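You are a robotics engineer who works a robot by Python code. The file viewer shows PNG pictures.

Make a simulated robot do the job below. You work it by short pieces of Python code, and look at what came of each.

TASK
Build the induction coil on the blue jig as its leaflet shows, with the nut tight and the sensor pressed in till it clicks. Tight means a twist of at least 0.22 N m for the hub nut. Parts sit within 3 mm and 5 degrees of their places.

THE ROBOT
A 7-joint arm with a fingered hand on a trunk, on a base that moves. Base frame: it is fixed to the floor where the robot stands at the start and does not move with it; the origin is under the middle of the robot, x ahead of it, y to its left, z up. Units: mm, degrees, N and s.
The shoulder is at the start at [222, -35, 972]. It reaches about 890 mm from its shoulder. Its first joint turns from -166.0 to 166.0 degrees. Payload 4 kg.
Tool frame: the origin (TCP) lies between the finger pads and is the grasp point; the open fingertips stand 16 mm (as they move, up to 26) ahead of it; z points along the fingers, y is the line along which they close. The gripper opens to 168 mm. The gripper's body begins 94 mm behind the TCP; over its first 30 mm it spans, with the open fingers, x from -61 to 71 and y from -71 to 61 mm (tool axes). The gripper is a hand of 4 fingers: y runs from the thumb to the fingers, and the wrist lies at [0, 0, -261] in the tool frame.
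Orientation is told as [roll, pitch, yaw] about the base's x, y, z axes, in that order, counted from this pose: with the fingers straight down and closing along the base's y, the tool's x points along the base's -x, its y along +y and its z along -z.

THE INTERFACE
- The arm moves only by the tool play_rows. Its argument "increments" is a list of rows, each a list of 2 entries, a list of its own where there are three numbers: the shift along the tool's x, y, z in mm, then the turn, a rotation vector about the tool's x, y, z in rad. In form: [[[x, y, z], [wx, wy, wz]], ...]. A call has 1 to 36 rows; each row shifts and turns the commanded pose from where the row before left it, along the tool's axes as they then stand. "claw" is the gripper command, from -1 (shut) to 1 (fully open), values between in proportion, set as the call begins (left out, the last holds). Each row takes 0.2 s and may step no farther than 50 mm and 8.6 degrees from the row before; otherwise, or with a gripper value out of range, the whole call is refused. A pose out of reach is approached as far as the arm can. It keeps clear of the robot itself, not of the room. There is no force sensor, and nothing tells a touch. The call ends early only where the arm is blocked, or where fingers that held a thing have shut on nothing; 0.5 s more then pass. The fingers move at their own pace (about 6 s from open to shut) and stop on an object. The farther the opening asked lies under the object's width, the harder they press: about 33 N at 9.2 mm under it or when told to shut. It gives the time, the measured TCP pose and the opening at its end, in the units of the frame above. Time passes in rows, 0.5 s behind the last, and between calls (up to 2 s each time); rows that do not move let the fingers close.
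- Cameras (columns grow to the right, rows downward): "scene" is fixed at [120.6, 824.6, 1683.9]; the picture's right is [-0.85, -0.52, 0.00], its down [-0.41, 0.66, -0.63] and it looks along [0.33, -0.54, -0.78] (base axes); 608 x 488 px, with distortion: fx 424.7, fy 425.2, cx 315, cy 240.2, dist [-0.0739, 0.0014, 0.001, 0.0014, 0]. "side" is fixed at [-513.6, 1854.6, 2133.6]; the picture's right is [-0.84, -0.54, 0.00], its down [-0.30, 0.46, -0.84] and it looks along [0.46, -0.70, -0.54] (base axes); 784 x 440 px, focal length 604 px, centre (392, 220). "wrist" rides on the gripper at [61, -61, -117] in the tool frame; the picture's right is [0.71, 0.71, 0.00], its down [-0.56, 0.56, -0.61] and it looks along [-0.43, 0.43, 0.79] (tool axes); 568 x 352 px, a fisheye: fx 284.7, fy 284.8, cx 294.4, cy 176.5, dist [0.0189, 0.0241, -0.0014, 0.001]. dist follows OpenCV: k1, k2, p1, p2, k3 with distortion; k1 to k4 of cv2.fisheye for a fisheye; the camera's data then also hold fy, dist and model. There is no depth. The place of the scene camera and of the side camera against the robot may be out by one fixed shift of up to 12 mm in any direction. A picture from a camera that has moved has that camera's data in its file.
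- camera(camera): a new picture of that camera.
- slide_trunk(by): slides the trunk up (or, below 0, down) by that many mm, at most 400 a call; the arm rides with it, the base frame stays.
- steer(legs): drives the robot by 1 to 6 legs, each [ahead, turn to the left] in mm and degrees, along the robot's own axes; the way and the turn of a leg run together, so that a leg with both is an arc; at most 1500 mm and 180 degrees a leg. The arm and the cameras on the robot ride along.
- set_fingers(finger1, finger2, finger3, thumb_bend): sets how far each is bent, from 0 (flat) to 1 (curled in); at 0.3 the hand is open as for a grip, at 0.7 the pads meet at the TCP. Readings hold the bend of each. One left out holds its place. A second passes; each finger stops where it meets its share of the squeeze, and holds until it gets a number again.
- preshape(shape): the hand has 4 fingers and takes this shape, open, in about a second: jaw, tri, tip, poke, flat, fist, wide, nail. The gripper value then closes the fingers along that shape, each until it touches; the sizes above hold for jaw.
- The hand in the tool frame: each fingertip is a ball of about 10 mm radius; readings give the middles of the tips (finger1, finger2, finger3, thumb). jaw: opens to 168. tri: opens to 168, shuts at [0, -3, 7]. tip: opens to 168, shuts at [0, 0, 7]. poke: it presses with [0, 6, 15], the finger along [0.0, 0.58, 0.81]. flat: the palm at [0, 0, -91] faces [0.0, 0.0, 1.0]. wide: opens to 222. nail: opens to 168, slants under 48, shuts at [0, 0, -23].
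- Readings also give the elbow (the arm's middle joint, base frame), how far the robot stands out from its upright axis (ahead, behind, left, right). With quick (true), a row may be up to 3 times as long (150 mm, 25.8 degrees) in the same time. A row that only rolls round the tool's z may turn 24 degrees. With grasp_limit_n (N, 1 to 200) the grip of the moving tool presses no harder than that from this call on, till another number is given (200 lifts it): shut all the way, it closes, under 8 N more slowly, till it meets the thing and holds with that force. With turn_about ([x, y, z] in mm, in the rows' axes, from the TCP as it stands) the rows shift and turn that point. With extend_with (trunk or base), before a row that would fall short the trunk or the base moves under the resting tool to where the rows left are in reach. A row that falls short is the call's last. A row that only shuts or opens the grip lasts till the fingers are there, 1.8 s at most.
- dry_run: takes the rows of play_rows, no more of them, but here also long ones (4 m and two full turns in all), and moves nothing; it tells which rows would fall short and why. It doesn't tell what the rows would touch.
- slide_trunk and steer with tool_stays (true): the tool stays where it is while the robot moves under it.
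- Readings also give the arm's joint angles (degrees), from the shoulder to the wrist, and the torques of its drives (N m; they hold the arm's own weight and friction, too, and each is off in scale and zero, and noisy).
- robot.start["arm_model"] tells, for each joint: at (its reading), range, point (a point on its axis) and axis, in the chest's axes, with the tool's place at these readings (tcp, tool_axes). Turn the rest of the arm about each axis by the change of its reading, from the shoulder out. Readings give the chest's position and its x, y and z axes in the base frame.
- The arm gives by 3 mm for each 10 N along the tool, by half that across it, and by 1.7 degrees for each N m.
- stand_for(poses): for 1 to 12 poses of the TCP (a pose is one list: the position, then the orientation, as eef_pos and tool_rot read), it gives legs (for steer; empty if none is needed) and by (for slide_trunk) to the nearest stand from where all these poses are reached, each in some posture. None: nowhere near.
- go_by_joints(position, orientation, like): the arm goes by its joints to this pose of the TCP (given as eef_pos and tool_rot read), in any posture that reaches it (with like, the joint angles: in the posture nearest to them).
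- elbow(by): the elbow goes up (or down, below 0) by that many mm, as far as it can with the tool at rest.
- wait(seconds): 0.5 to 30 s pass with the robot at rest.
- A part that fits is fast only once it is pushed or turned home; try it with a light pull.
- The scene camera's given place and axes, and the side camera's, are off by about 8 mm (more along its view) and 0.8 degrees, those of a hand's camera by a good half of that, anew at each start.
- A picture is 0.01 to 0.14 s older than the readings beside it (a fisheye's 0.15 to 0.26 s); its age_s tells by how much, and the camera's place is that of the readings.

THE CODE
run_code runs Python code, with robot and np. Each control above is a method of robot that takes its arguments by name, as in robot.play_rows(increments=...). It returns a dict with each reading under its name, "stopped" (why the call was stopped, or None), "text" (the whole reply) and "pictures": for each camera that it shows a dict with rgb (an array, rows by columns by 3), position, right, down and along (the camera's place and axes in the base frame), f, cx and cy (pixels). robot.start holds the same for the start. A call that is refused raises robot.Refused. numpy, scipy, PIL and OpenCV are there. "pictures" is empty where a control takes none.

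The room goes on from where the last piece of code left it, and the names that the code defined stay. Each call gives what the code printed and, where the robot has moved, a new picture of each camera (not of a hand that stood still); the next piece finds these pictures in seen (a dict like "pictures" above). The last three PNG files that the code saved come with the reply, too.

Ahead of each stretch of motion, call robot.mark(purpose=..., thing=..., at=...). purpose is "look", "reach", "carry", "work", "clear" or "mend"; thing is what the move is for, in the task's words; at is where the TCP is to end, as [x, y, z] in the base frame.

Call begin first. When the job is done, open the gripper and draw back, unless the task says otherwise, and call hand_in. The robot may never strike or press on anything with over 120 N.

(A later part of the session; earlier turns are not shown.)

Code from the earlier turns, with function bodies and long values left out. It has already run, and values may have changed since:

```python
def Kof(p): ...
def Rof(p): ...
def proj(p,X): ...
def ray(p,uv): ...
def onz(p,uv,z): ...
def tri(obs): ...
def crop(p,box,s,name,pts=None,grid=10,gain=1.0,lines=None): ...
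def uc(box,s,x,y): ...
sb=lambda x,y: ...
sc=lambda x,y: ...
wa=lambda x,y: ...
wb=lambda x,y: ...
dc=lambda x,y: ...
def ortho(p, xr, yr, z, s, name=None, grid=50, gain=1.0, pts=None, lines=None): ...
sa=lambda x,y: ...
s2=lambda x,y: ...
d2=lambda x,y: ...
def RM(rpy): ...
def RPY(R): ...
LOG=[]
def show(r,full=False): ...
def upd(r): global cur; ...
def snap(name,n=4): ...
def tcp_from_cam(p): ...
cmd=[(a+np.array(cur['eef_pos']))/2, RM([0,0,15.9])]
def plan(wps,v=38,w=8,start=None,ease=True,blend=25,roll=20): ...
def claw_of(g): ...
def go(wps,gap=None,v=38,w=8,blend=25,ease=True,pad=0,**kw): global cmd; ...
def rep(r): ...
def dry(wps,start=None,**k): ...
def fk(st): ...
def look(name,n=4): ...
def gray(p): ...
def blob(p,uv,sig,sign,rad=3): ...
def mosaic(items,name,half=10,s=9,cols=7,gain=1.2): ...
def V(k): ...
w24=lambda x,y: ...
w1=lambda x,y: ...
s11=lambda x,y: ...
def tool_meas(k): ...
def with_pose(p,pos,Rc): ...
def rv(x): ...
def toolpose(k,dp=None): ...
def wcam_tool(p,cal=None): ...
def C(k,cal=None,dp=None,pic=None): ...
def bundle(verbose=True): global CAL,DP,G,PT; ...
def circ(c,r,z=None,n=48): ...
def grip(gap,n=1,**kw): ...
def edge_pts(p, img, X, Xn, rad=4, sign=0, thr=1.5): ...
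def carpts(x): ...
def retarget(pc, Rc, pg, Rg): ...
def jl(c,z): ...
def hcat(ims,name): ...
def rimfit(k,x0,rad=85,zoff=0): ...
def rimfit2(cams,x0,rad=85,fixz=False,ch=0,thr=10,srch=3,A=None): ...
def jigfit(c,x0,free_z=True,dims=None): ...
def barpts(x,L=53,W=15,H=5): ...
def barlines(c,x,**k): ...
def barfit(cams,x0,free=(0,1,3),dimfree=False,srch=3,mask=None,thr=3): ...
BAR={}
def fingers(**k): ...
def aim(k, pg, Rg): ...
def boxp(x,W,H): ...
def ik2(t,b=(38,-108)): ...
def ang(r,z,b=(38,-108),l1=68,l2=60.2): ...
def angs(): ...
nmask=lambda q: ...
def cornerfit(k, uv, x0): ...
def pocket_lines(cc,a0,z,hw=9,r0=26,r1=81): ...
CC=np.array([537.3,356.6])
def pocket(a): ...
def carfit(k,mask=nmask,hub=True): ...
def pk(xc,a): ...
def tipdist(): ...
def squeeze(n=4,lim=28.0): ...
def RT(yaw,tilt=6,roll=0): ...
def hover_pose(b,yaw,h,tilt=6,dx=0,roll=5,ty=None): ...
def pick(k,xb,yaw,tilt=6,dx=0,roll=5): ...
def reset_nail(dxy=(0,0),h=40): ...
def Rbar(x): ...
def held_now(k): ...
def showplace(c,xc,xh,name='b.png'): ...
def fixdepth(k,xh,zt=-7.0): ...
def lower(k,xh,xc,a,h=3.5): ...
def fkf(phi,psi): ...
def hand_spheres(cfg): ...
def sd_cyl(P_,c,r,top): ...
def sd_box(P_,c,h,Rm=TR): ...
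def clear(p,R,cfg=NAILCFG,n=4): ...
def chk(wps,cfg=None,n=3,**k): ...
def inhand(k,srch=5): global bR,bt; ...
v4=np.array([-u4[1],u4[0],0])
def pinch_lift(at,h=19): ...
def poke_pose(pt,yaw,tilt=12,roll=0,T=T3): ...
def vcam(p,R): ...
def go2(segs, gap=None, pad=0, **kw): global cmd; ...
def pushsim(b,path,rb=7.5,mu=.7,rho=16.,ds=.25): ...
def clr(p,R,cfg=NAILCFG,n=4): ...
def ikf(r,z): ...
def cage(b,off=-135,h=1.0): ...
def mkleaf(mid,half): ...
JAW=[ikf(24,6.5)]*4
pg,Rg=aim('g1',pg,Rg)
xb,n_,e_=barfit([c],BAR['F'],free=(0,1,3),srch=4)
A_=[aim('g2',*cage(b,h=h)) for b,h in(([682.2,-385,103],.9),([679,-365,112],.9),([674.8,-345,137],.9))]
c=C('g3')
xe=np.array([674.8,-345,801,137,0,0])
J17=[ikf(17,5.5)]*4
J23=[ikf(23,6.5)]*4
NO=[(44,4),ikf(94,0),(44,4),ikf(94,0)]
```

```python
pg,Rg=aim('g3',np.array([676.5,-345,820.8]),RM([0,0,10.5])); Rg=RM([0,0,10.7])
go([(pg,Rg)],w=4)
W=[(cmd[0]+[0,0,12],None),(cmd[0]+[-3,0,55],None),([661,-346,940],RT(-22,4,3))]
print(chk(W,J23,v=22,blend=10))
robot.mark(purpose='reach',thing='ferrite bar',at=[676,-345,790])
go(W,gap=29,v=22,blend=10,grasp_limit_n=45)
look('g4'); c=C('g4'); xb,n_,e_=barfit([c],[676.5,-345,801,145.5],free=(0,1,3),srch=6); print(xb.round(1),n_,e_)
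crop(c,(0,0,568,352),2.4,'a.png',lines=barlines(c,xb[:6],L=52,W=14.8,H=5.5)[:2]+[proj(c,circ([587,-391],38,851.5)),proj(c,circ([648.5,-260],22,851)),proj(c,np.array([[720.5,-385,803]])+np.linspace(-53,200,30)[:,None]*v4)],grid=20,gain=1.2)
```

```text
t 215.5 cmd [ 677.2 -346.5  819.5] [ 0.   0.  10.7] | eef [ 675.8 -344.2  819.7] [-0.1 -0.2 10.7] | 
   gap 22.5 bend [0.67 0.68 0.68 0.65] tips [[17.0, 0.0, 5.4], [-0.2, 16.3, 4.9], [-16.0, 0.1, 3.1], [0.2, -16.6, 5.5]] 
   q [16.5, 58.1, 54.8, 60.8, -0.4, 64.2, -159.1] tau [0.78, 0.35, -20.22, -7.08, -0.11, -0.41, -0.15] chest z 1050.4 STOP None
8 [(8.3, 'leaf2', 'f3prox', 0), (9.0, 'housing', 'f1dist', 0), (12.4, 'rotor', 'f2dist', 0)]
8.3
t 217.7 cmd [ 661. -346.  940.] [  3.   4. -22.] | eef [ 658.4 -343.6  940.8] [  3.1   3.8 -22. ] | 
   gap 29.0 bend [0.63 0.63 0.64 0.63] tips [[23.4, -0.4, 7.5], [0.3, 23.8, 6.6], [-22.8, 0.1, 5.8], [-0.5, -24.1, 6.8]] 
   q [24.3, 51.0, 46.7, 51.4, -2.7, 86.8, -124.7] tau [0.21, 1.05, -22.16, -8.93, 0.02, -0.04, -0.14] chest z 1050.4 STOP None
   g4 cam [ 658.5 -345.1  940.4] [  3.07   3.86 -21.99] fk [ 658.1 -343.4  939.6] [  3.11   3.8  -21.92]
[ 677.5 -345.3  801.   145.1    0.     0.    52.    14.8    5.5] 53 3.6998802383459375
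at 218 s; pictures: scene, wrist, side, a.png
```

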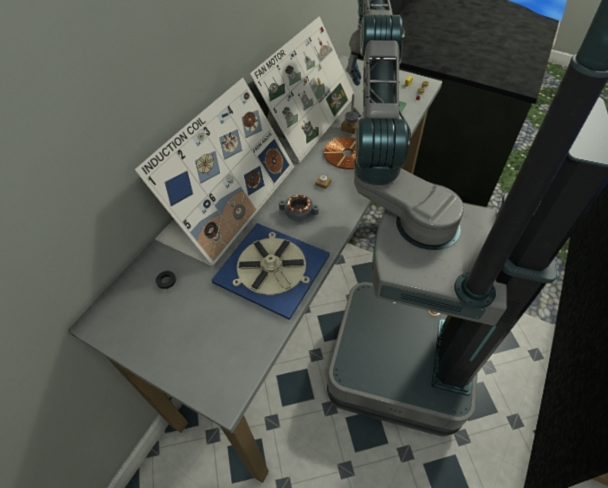

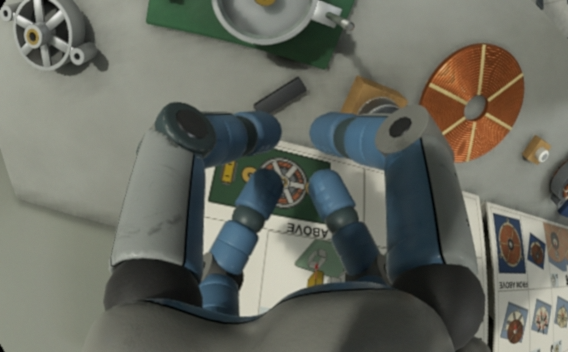

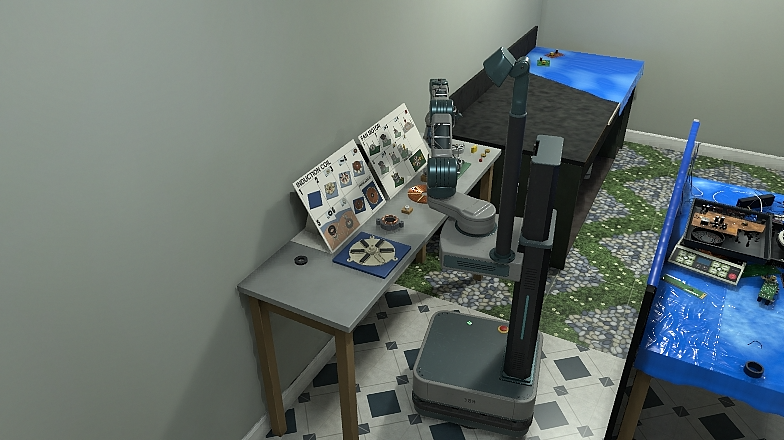

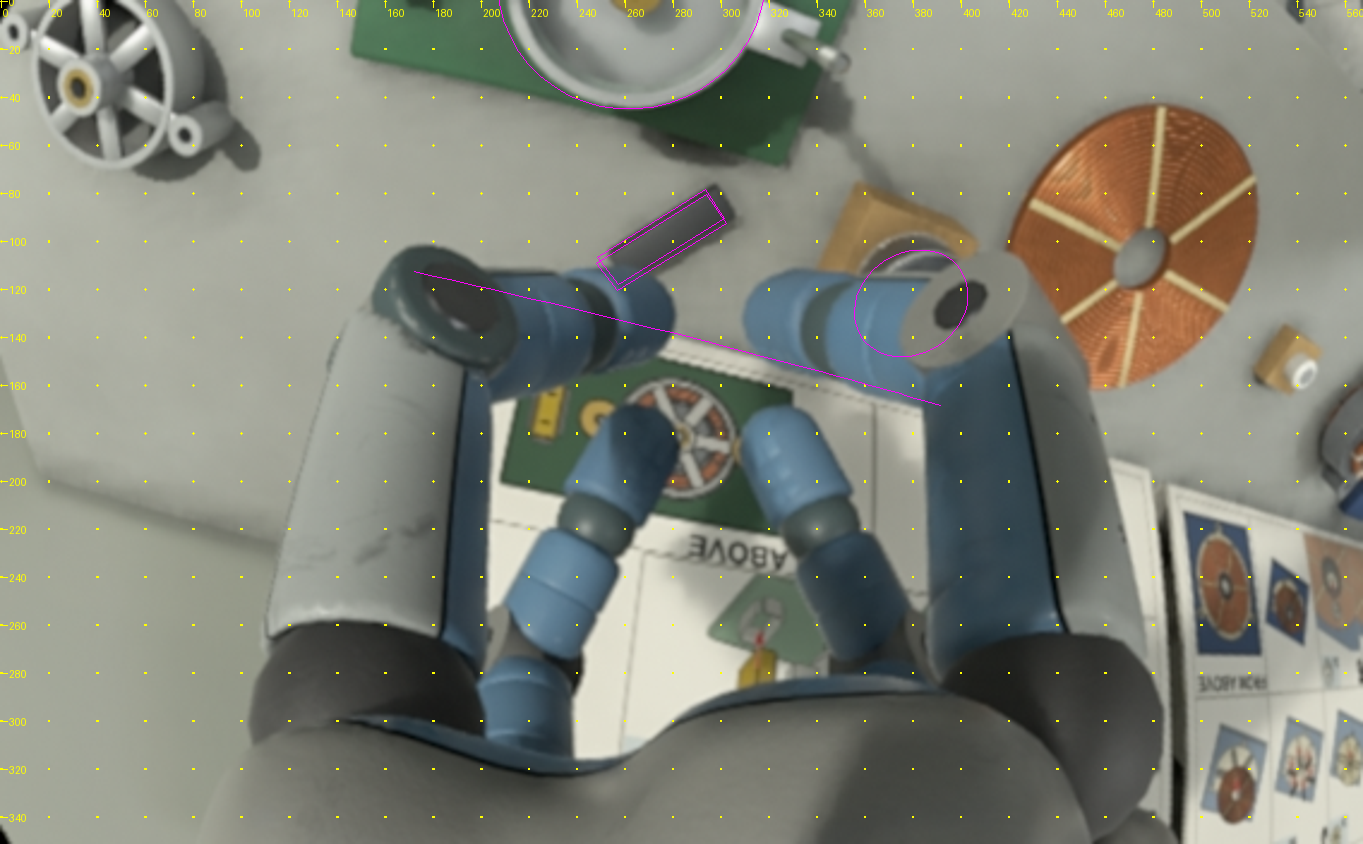

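```python
xb,n_,e_=barfit([c],[674,-342.5,801,145],free=(0,1,3),srch=2); print(xb.round(1),n_,e_); BAR['F']=xb[:4].copy()
for yw in (-28,-26,-24,-22): print(yw,clr(*hover_pose(xb,yw,0,7,0,7,ty=-18)))
pg,Rg=hover_pose(xb,-25,22,7,0,7,ty=-18); pg,Rg=aim('g4',pg,Rg)
W=[(np.r_[pg[:2],900],Rg),(pg,None)]
d=chk(W,v=12,blend=15,n=5); assert d>4
upd(robot.preshape(shape='nail'))
for i in range(4):
    grip(17,1)
    if tipdist()<38: break
print(tipdist())
assert 34<tipdist()<38
fingers(finger1=0.0,finger3=1.0)
go(W,v=12,blend=15)
look('g5'); c=C('g5'); xb,n_,e_=barfit([c],BAR['F'],free=(0,1,3),srch=5,mask=nmask); print(xb.round(1),n_,e_)
crop(c,(0,0,568,352),2.4,'a.png',lines=barlines(c,xb[:6],L=52,W=14.8,H=5.5)[:2]+[proj(c,circ([587,-391],38,851.5)),proj(c,circ([648.5,-260],22,851)),proj(c,np.array([[720.5,-385,803]])+np.linspace(-53,200,30)[:,None]*v4)],grid=20,gain=1.2)
```

```text
[ 673.2 -342.2  801.   145.2    0.     0.    52.    14.8    5.5] 46 0.09859687628602362
-28 [(4.1, 'gjig', 'f4prox'), (5.3, 'housing', 'f4prox'), (9.1, 'leaf2', 'f3prox'), (14.4, 'rods', 'cam')]
-26 [(4.6, 'gjig', 'f4prox'), (7.9, 'housing', 'f4prox'), (8.5, 'leaf2', 'f3prox'), (17.5, 'rods', 'cam')]
-24 [(5.3, 'gjig', 'f4prox'), (7.9, 'leaf2', 'f3prox'), (10.5, 'housing', 'f4prox'), (16.6, 'rblock', 'f2dist')]
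-22 [(6.3, 'gjig', 'f4prox'), (7.4, 'leaf2', 'f3prox'), (11.1, 'housing', 'f1prox'), (14.3, 'rods', 'f1prox')]
12 [(12.5, 'housing', 'f4prox', 11), (16.8, 'leaf2', 'f3prox', 11), (18.0, 'rods', 'f1prox', 8), (26.0, 'gjig', 'f4dist', 11), (30.8, 'rblock', 'f2dist', 11)]
t 221.3 cmd [ 661. -346.  940.] [  3.   4. -22.] | eef [ 657.5 -345.1  939.3] [  3.1   3.8 -21.9] | 
   gap 16.7 bend [0.06 0.74 0.05 0.52] tips [[123.0, 0.2, -12.8], [-0.2, 17.9, -24.5], [-122.5, 0.7, -12.4], [0.4, -17.6, -24.1]] 
   q [24.4, 50.9, 46.7, 51.4, -2.6, 86.8, -124.8] tau [0.21, 0.22, -21.86, -9.21, -0.08, 0.08, -0.09] chest z 1050.4 STOP None
35.507323188322715
t 222.6 cmd [ 661. -346.  940.] [  3.   4. -22.] | eef [ 657.5 -345.1  939.3] [  3.1   3.8 -21.9] | 
   gap 112.7 bend [0.   0.74 0.4  0.51] tips [[126.0, 0.8, -14.5], [-0.4, 17.5, -23.0], [-70.7, -0.3, 13.6], [-0.1, -18.0, -21.9]] 
   q [24.4, 50.9, 46.7, 51.4, -2.6, 86.8, -124.8] tau [0.22, 0.21, -21.94, -9.19, -0.09, 0.06, -0.1] chest z 1050.4 STOP None
t 225.5 cmd [ 675.  -340.1  812.1] [  6.91   7.18 -25.02] | eef [ 673.3 -338.2  810.5] [  7.    7.  -24.8] | 
   gap 112.7 bend [0.   0.74 0.95 0.51] tips [[126.0, 0.8, -14.5], [-0.4, 17.5, -23.0], [25.5, 0.0, -41.4], [-0.1, -18.0, -21.9]] 
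   q [30.1, 43.8, 58.5, 56.6, -7.7, 74.4, -115.5] tau [-0.47, 0.76, -22.91, -8.34, -0.04, 0.18, -0.13] chest z 1050.4 STOP None
   g5 cam [ 672.9 -338.   811.3] [  7.01   7.05 -24.77] fk [ 673.  -338.   811.3] [  7.     6.96 -24.84]
[ 672.6 -343.8  801.   145.4    0.     0.    52.    14.8    5.5] 27 0.10729959692896987
at 225 s; pictures: scene, wrist, side, a.png
```

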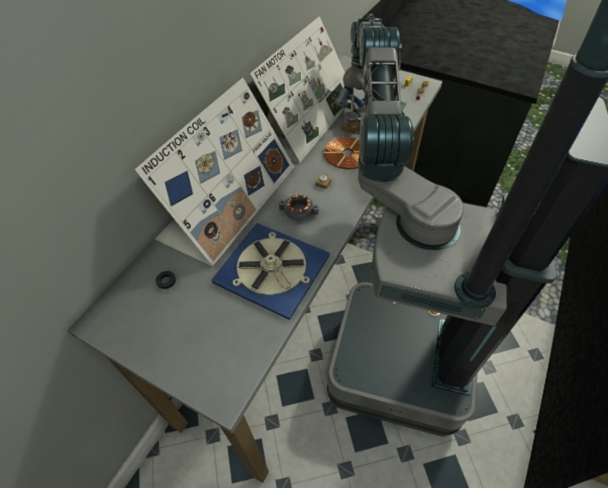

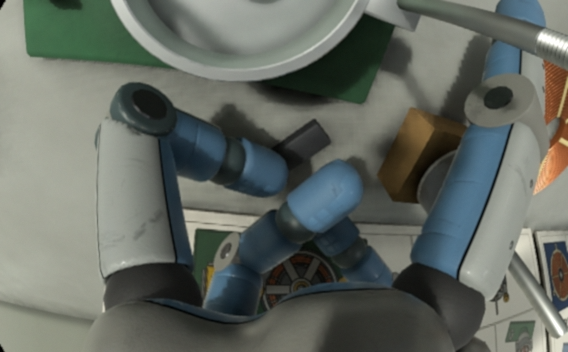

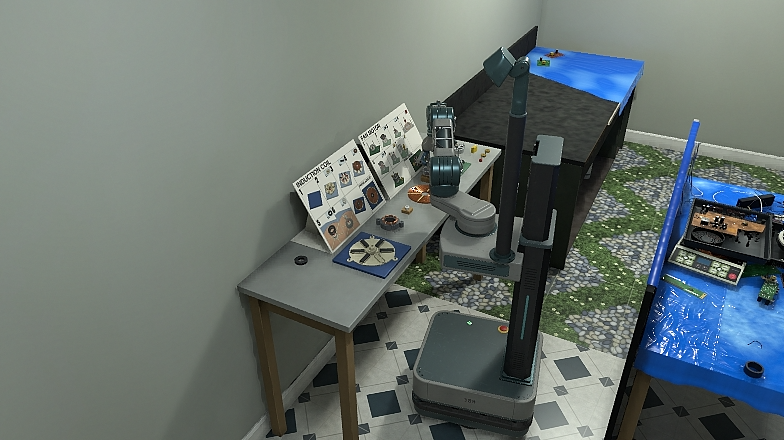

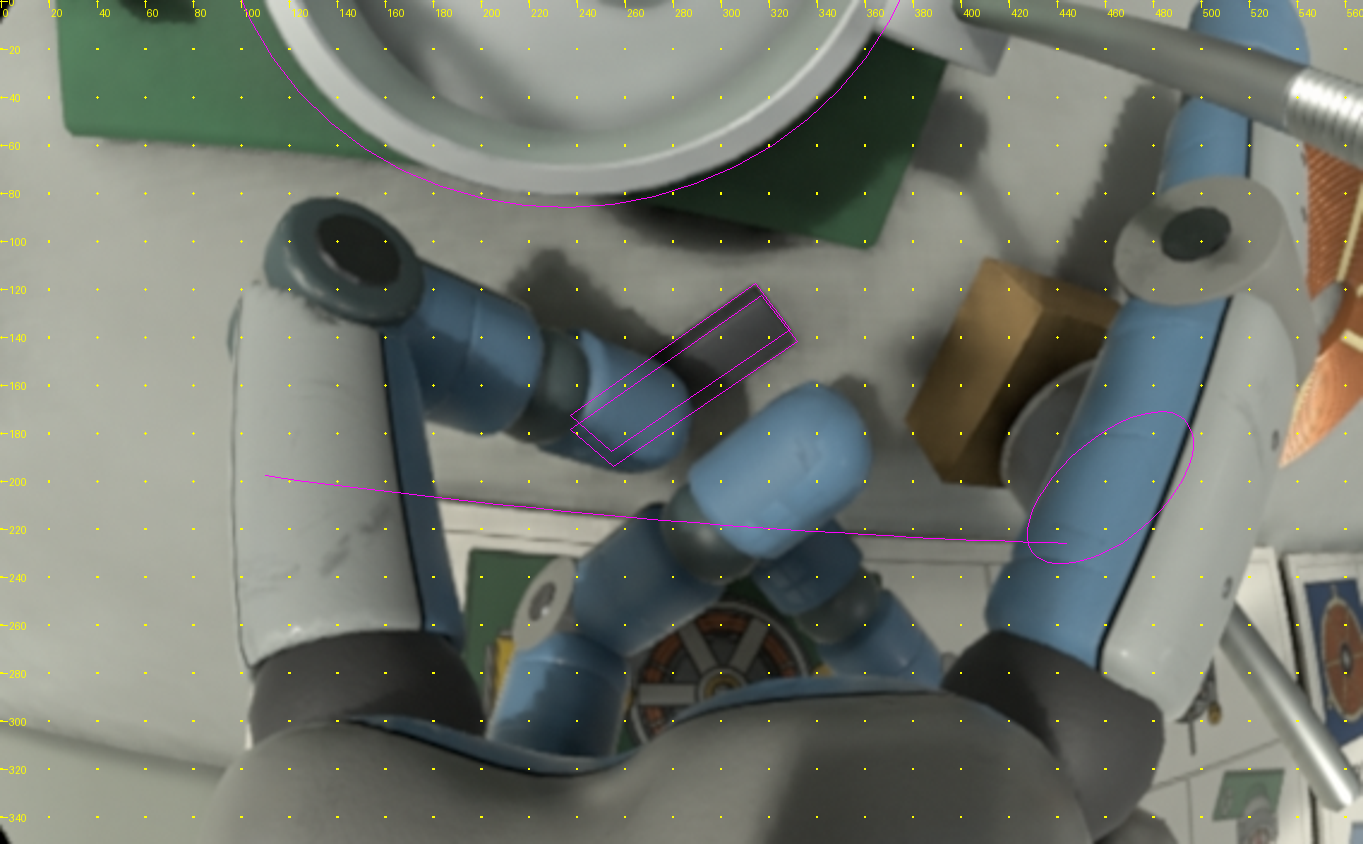

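```python
print(clr(*hover_pose(xb,-25,0,7,0,7),n=7))
pick('g5',xb,-25,7,0,7)
a=154.3
pinch_lift(np.r_[pk(np.r_[CC,817],a)[:2],815])
look('g6'); c=C('g6'); xh,bt_,bR_=inhand('g6')
crop(c,(150,40,430,260),4.5,'a.png',gain=1.4,lines=barlines(c,xh[:6],L=52,W=14.8,H=5.5)[:2])
Rg=RT(a-361,7,3); pg=pk(np.r_[CC,817],a)+[0,0,13]-Rg@bt_
W=[(cmd[0]+[0,0,75],None),([664,-330,950],None),([625,-150,945],RT(-55,6,5)),([565,120,890],RT(-135,6,4)),(np.r_[pg[:2],860],Rg),(pg,None)]
d=chk(W,v=38,blend=22,n=5); dry(W,v=38,blend=22)
```

```text
[(4.7, 'gjig', 'f4prox'), (8.8, 'leaf2', 'f3prox'), (9.1, 'housing', 'f4prox'), (16.8, 'rods', 'f1prox'), (17.8, 'rblock', 'f2dist'), (26.8, 'rotor', 'f2prox'), (106.6, 'cap', 'f4prox')]
t 226.7 cmd [ 673.8 -341.5  790.5] [  6.91   7.18 -25.22] | eef [ 671.9 -339.1  789.9] [  6.9   7.  -25.3] | 
   gap 112.7 bend [0.   0.74 1.   0.51] tips [[126.0, 0.8, -14.5], [-0.4, 17.5, -23.0], [24.8, 0.2, -51.8], [-0.1, -18.0, -21.9]] 
   q [28.9, 45.4, 61.9, 54.9, -7.0, 72.7, -116.1] tau [-0.42, 0.76, -23.61, -8.13, -0.04, 0.16, -0.14] chest z 1051.3 STOP None
  sq 26.0 [-0.3, 6.2, -21.5] [-0.4, -19.8, -22.2] [673.1, -340.0, 791.7] [0.86, 0.85, -21.45, -7.56, -0.05, -0.02, -0.08]
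t 228.2 cmd [ 673.8 -341.5  791. ] [  6.91   7.18 -25.22] | eef [ 673.1 -340.   791.8] [  6.8   6.9 -25.3] | 
   gap 112.7 bend [0.   0.79 1.   0.5 ] tips [[126.0, 0.8, -14.5], [-0.3, 6.2, -21.5], [24.8, 0.2, -51.8], [-0.4, -19.8, -22.2]] 
   q [28.8, 45.4, 61.7, 55.0, -6.9, 72.7, -116.1] tau [0.92, 0.81, -21.29, -7.62, 0.02, -0.02, -0.1] chest z 1051.3 STOP None
  sq 25.9 [-0.3, 6.1, -21.1] [-0.4, -19.8, -22.2] [673.6, -340.5, 793.0] [1.11, 0.82, -19.91, -6.96, 0.07, -0.15, -0.11]
25.923541424735934
t 230.5 cmd [ 673.8 -341.5  810. ] [  6.91   7.18 -25.22] | eef [ 673.4 -340.5  809. ] [  6.9   7.  -25.4] | 
   gap 112.6 bend [0.   0.78 1.   0.51] tips [[126.0, 0.8, -14.5], [0.2, 4.9, -18.2], [24.8, 0.2, -51.8], [-0.3, -18.9, -23.3]] 
   q [29.1, 45.1, 59.7, 55.0, -7.9, 74.8, -115.1] tau [0.6, -0.3, -23.11, -9.02, -0.25, 0.39, -0.04] chest z 1051.3 STOP None
tipdist 24.345430782797823
   g6 cam [ 673.1 -340.7  809.5] [  6.91   7.06 -25.36] fk [ 673.2 -339.9  808.9] [  6.98   6.99 -25.34]
  held [ 671.6 -348.1  812.9  155.6    2.    -0.8] 40 0.48 tool [-1.4 -7.2 -4.9]
30 [(16.4, 'rods', 'f1prox', 0), (17.6, 'housing', 'f4prox', 0), (25.6, 'bjig', 'f4tip', 29), (27.2, 'leaf2', 'f3prox', 0), (31.8, 'hub', 'f3tip', 29)]
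30 every row is in reach
fingertips at the last pose, as now bent (base frame): [[597.0, 319.0, 856.0], [483.0, 371.0, 843.0], [504.0, 368.0, 880.0], [494.0, 393.0, 847.0]]
at 230 s; pictures: scene, wrist, side, a.png
```

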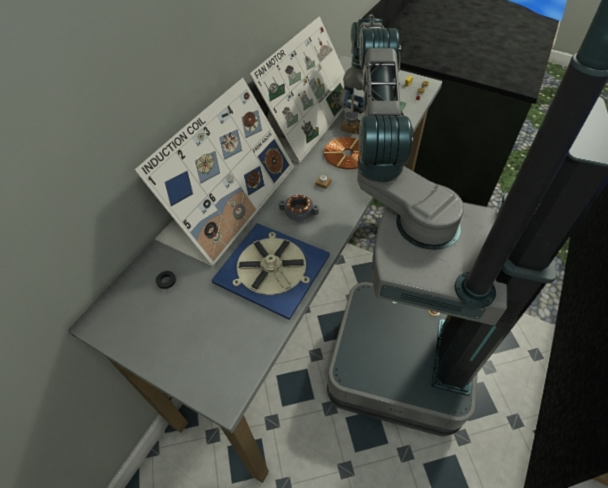

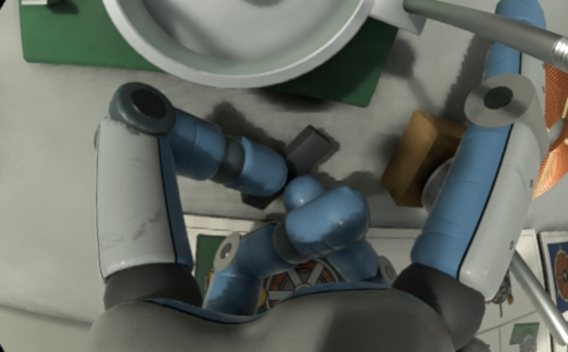

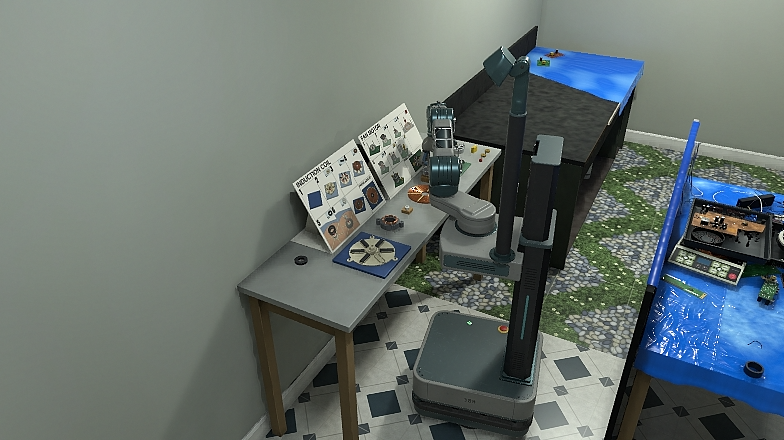

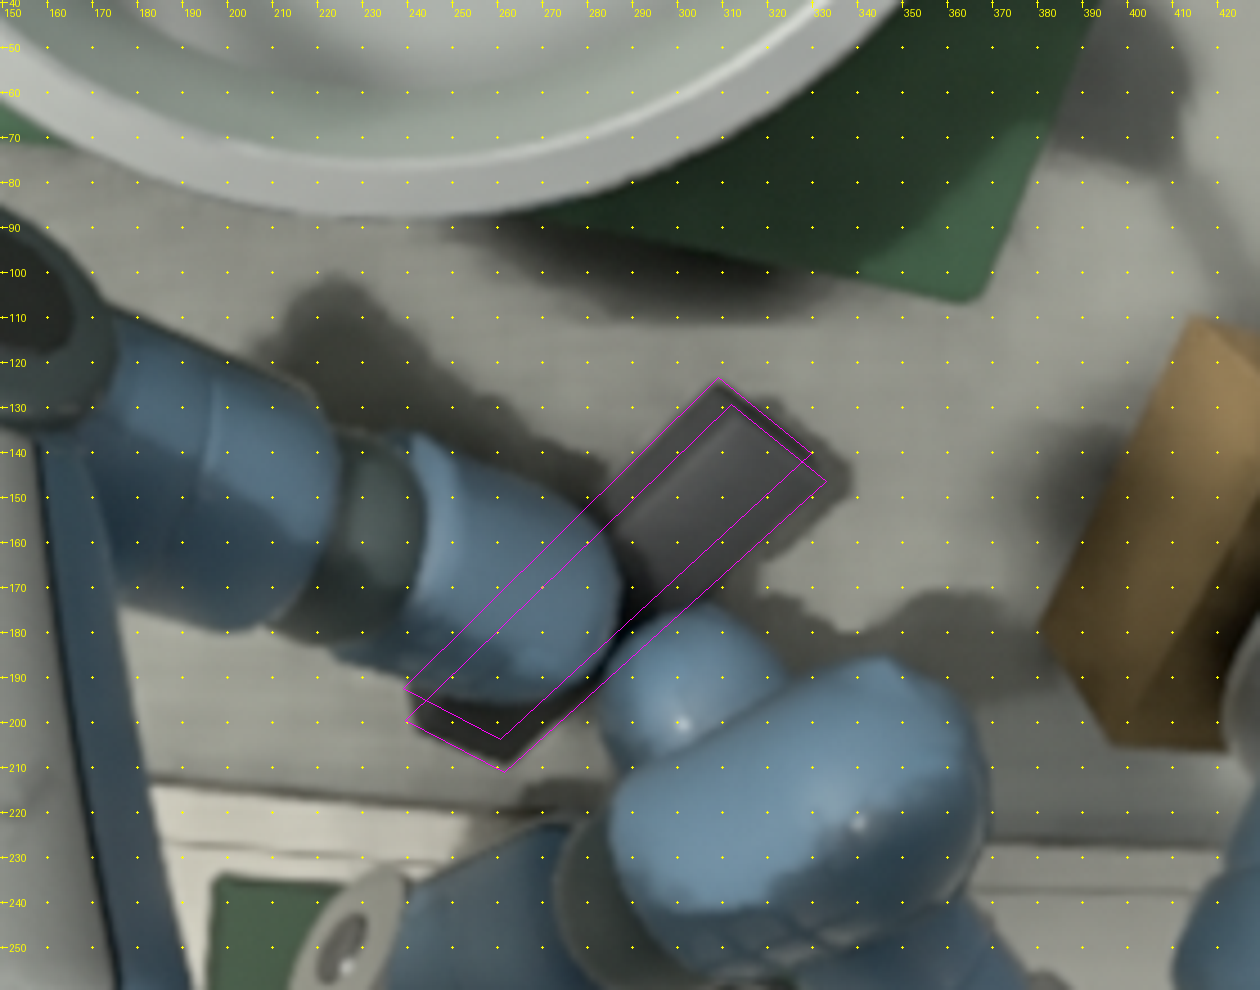

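```python
bt,bR=bt_,bR_
go(W,v=38,blend=22,pad=1)
look('g7'); c=C('g7'); xc=carfit('g7'); xh2,n_,e_=barfit([c],held_now('g7'),free=(0,1,2,3),srch=3,mask=nmask); print(xh2.round(1),n_,e_,tipdist())
showplace(c,xc,xh2)
```

```text
t 237.0 cmd [487.8 372.1 825.6] [  3.    7.  153.3] | eef [487.7 373.1 823.8] [  2.6   7.3 153.4] | 
   gap 112.6 bend [0.   0.78 1.   0.51] tips [[126.0, 0.8, -14.5], [0.2, 4.9, -18.2], [24.8, 0.2, -51.8], [-0.3, -18.9, -23.3]] 
   q [-91.2, 75.9, 16.5, 127.9, 9.1, 33.6, 142.8] tau [-0.26, 0.63, -13.05, -6.48, 0.17, -0.35, -0.12] chest z 1051.0 STOP None
   g7 cam [488.  374.2 823.6] [  2.53   7.3  153.42] fk [487.  373.3 822.8] [  2.63   7.3  153.38]
   carrier [535.15 355.73 816.02] 39 24 0.29
[488.6 380.1 827.2 -21.8   6.3  -1.2  52.   14.8   5.5] 39 0.18490478196399024 24.345430782797823
at 237 s; pictures: scene, wrist, side, b.png
```

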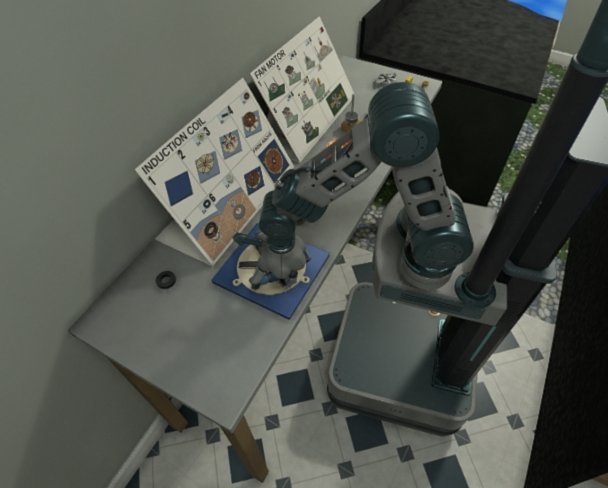

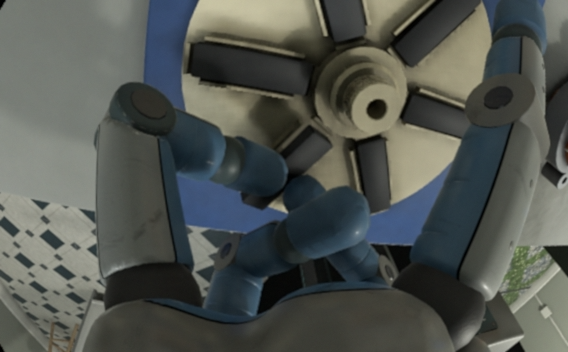

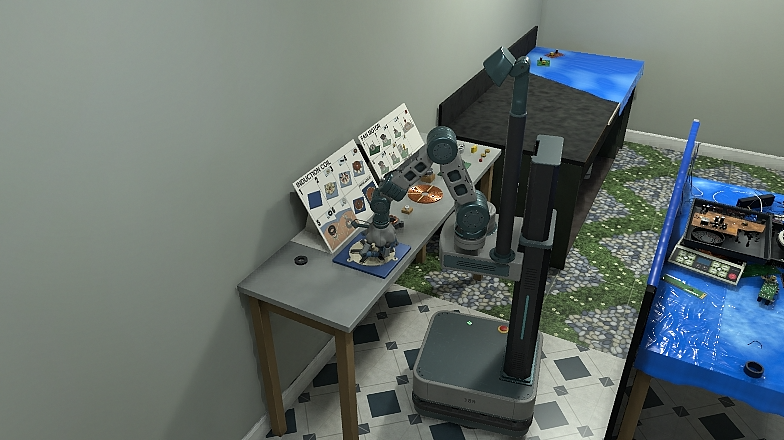

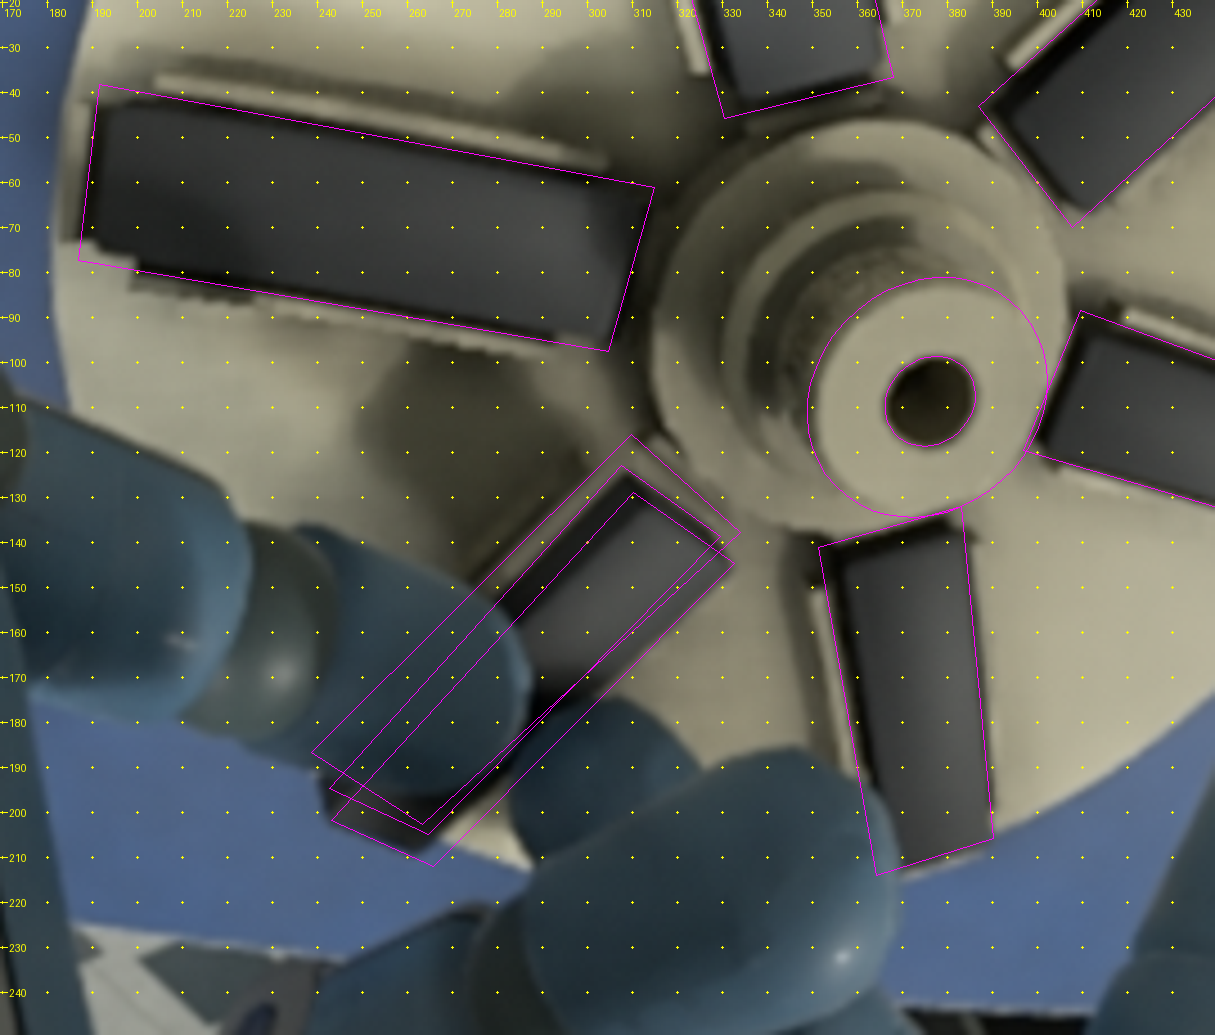

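```python
xh2=held_now('g7'); print(xh2.round(1))
lower('g7',xh2,xc,a,h=4.4)
look('g8'); c=C('g8'); xc=carfit('g8'); xh3=held_now('g8')
x,b=fixdepth('g8',xh3); print(x.round(1),pk(xc,a).round(1))
showplace(c,xc,xh3)
```

```text
[489.  381.  827.6 -25.2   6.3  -1.2]
  in hand [-0.2 -8.2 -7. ] corr [-3.1 -2.8 -9.3] -0.5
t 238.7 cmd [484.7 369.3 816.3] [  3.     7.   152.78] | eef [484.2 370.5 817.8] [  2.5   7.3 152.9] | 
   gap 112.6 bend [0.   0.78 1.   0.51] tips [[126.0, 0.8, -14.5], [0.2, 4.9, -18.2], [24.8, 0.2, -51.8], [-0.3, -18.9, -23.3]] 
   q [-91.3, 76.3, 17.0, 128.9, 8.9, 32.1, 143.4] tau [0.21, -0.44, -9.7, -5.18, -0.31, -0.12, -0.12] chest z 1051.1 STOP None
   g8 cam [485.1 371.  818.1] [  2.49   7.38 152.81] fk [484.2 370.2 817. ] [  2.54   7.29 152.78]
   carrier [535.69 354.9  816.83] 32 24 0.29
[487.4 378.5 824.  -25.7   6.4  -1.2] [487.8 377.9 816.8]
at 239 s; pictures: scene, wrist, side, b.png
```

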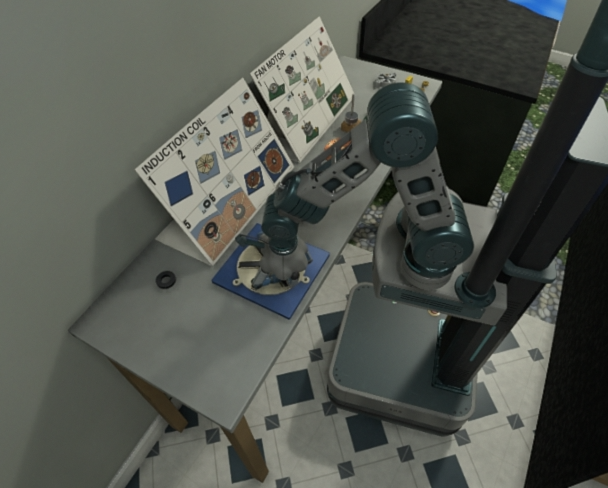

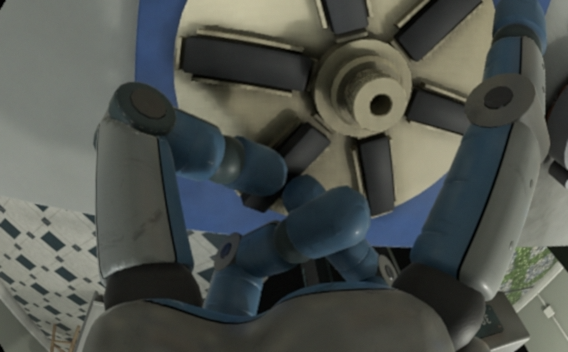

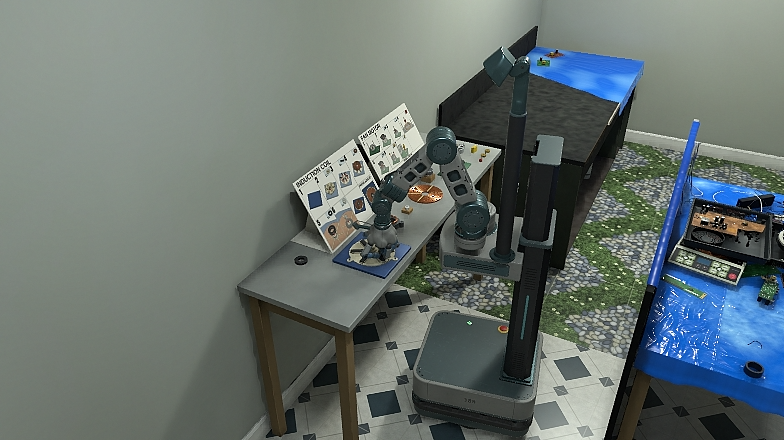

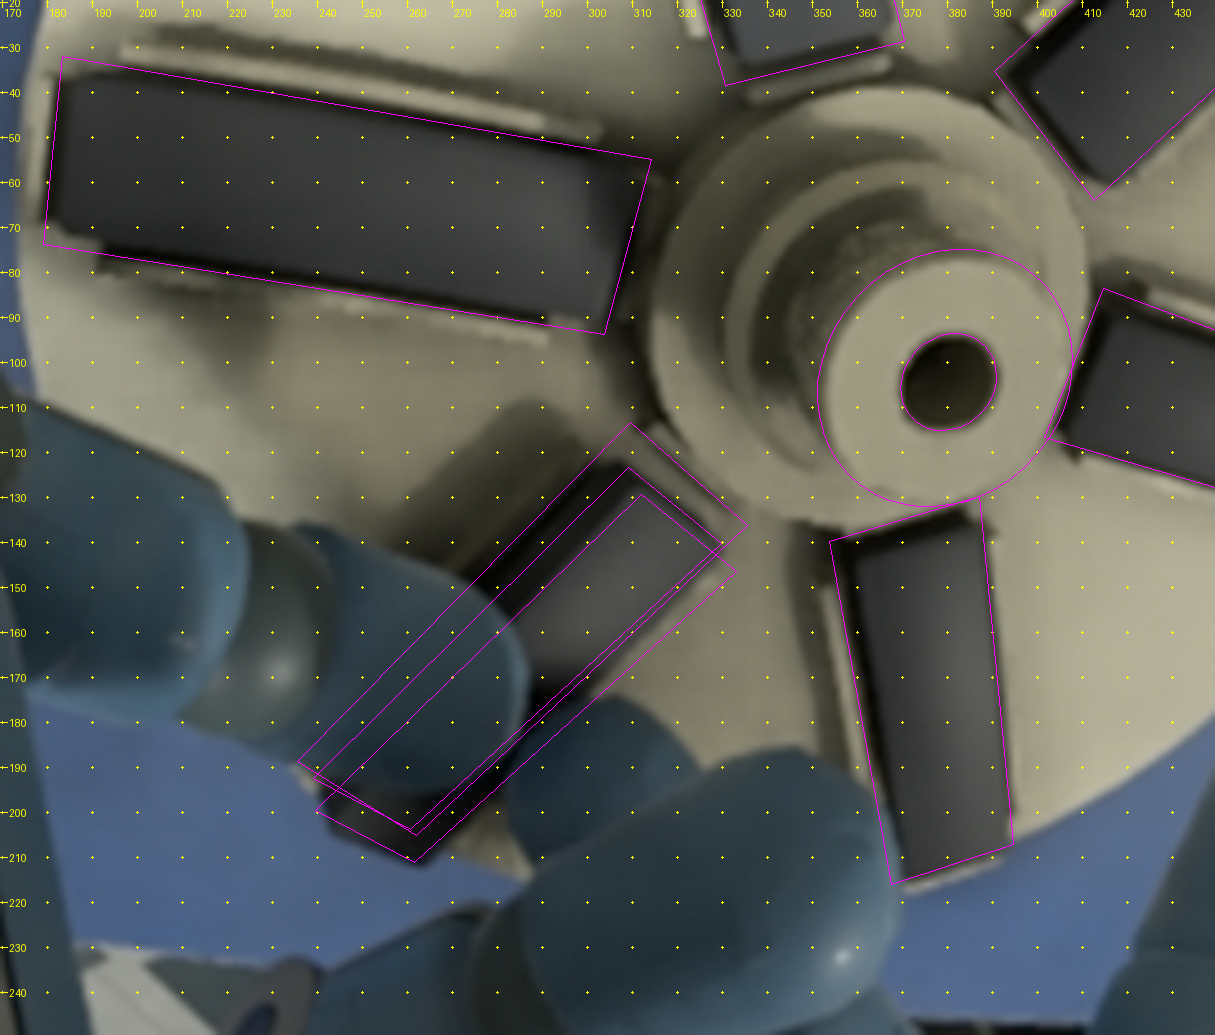

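```python
hcat([crop(C('g7'),(225,105,345,225),6,None,gain=1.7),crop(c,(225,105,345,225),6,None,gain=1.7)],'a.png')
hcat([crop(C('c4'),(225,105,345,225),6,None,gain=1.7),crop(C('a10'),(225,105,345,225),6,None,gain=1.7)],'b.png')
u=np.array([np.cos(np.radians(a)),np.sin(np.radians(a))]); v=np.array([-u[1],u[0]])
for nm,uv in (('inner top R',(329.5,143)),('outer top R',(262,212)),('outer top L',(243,204))):
    print(nm,[(dz,((onz(c,uv,xc[2]+dz)[:2]-xc[:2])@u).round(1),((onz(c,uv,xc[2]+dz)[:2]-xc[:2])@v).round(1)) for dz in(5.5,7.5,9.5,11.5)])
```

```text
inner top R [(5.5, np.float64(29.7), np.float64(8.6)), (7.5, np.float64(29.3), np.float64(7.5)), (9.5, np.float64(28.8), np.float64(6.4)), (11.5, np.float64(28.4), np.float64(5.3))]
outer top R [(5.5, np.float64(83.6), np.float64(11.4)), (7.5, np.float64(82.3), np.float64(10.2)), (9.5, np.float64(80.9), np.float64(9.0)), (11.5, np.float64(79.6), np.float64(7.9))]
outer top L [(5.5, np.float64(85.6), np.float64(-0.4)), (7.5, np.float64(84.2), np.float64(-1.3)), (9.5, np.float64(82.8), np.float64(-2.3)), (11.5, np.float64(81.5), np.float64(-3.3))]
at 239 s; pictures: a.png, b.png
```

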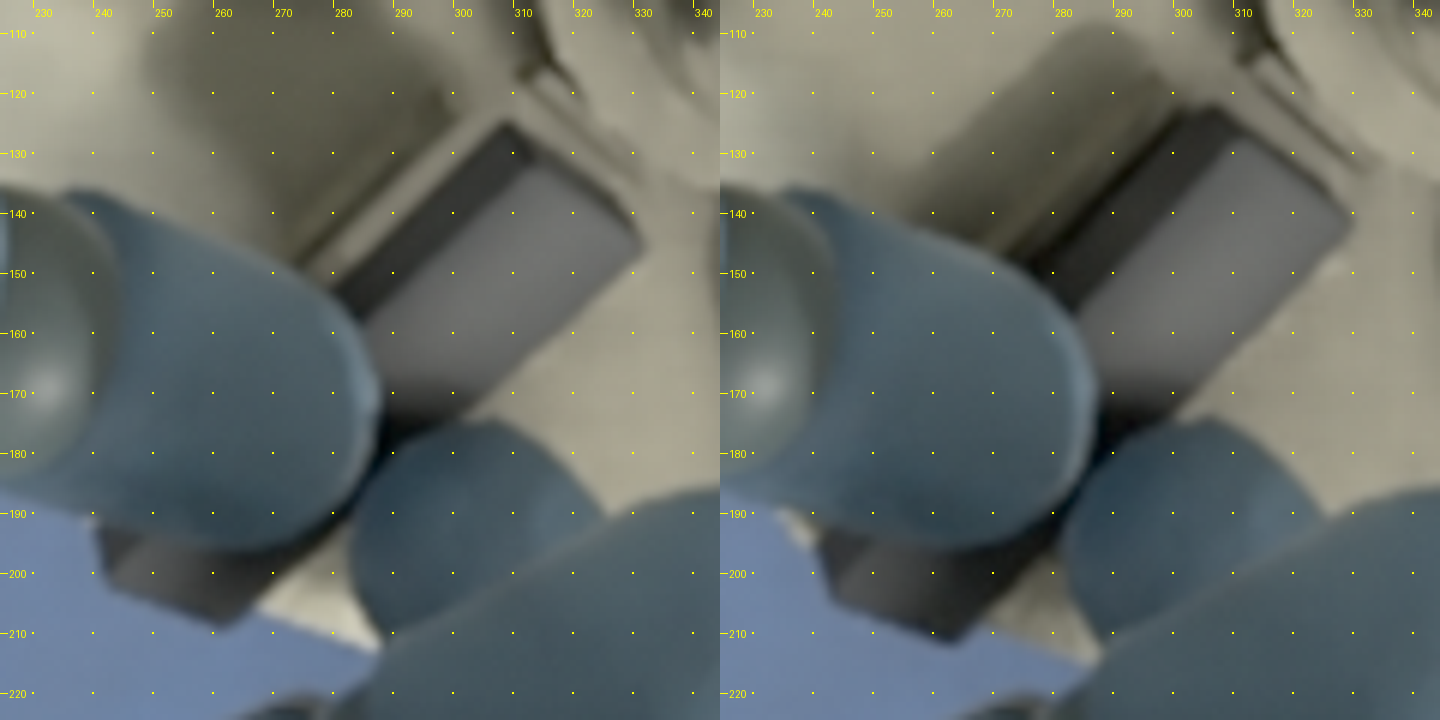

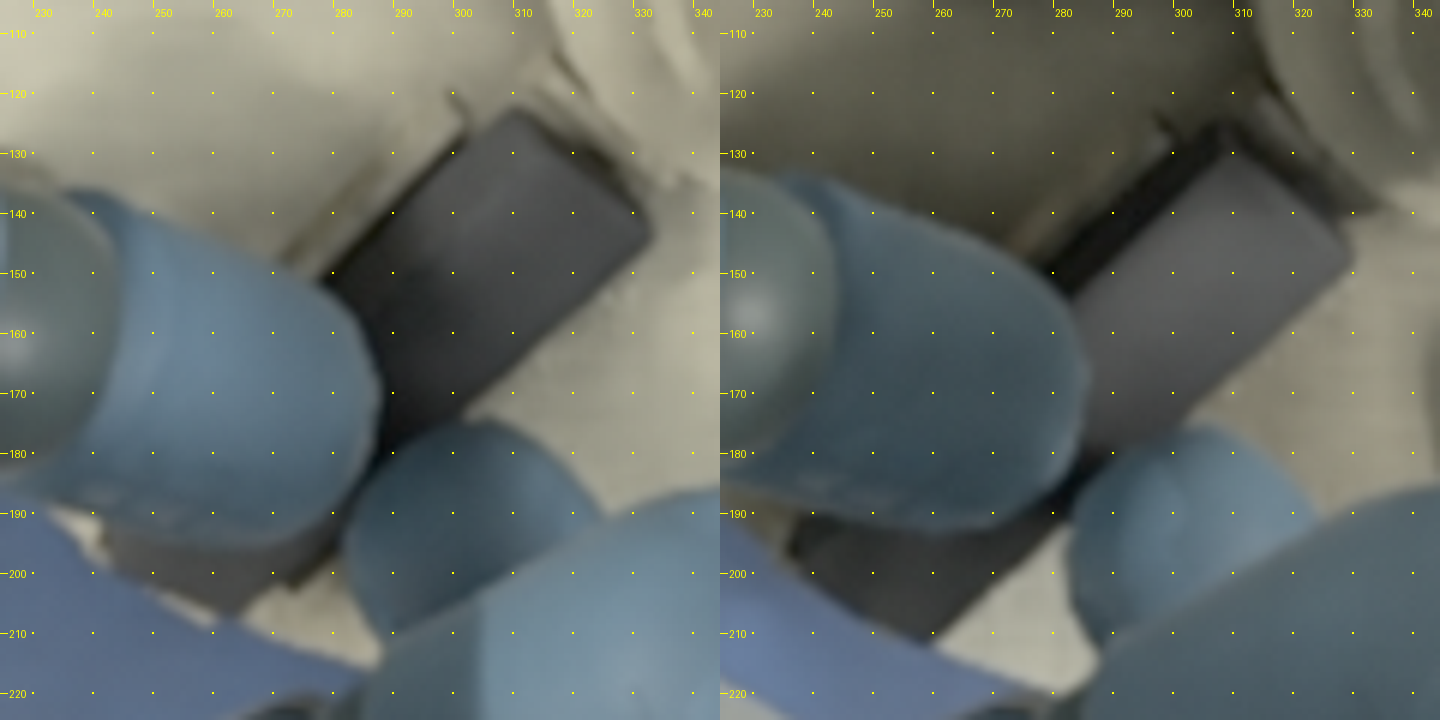

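```python
dl=np.r_[-2.3*u-0.9*v,0]; p0=cmd[0].copy()
go([(p0+[0,0,3],None),(p0+dl+[0,0,3],None),(p0+dl+[0,0,.2],None)],v=3,blend=1)
look('g9'); c=C('g9'); xc=carfit('g9'); xh3=held_now('g9')
showplace(c,xc,xh3)
hcat([crop(C('g8'),(225,105,345,225),6,None,gain=1.7),crop(c,(225,105,345,225),6,None,gain=1.7)],'a.png')
```

```text
t 239.8 cmd [487.2 369.1 816.5] [  3.     7.   152.78] | eef [486.  371.6 818.4] [  2.6   7.2 153. ] | 
   gap 112.6 bend [0.   0.78 1.   0.51] tips [[126.0, 0.8, -14.5], [0.1, 4.3, -16.2], [24.8, 0.2, -51.8], [-0.3, -18.9, -23.3]] 
   q [-91.1, 76.1, 17.1, 128.7, 8.9, 32.2, 143.3] tau [-0.08, 0.14, -11.65, -6.0, 0.02, -0.37, -0.09] chest z 1051.1 STOP None
   g9 cam [486.1 371.4 818.5] [  2.54   7.23 152.83] fk [485.2 370.8 817.1] [  2.54   7.28 152.88]
   carrier [535.58 355.9  816.62] 37 24 0.29
at 240 s; pictures: scene, wrist, side, b.png, a.png
```

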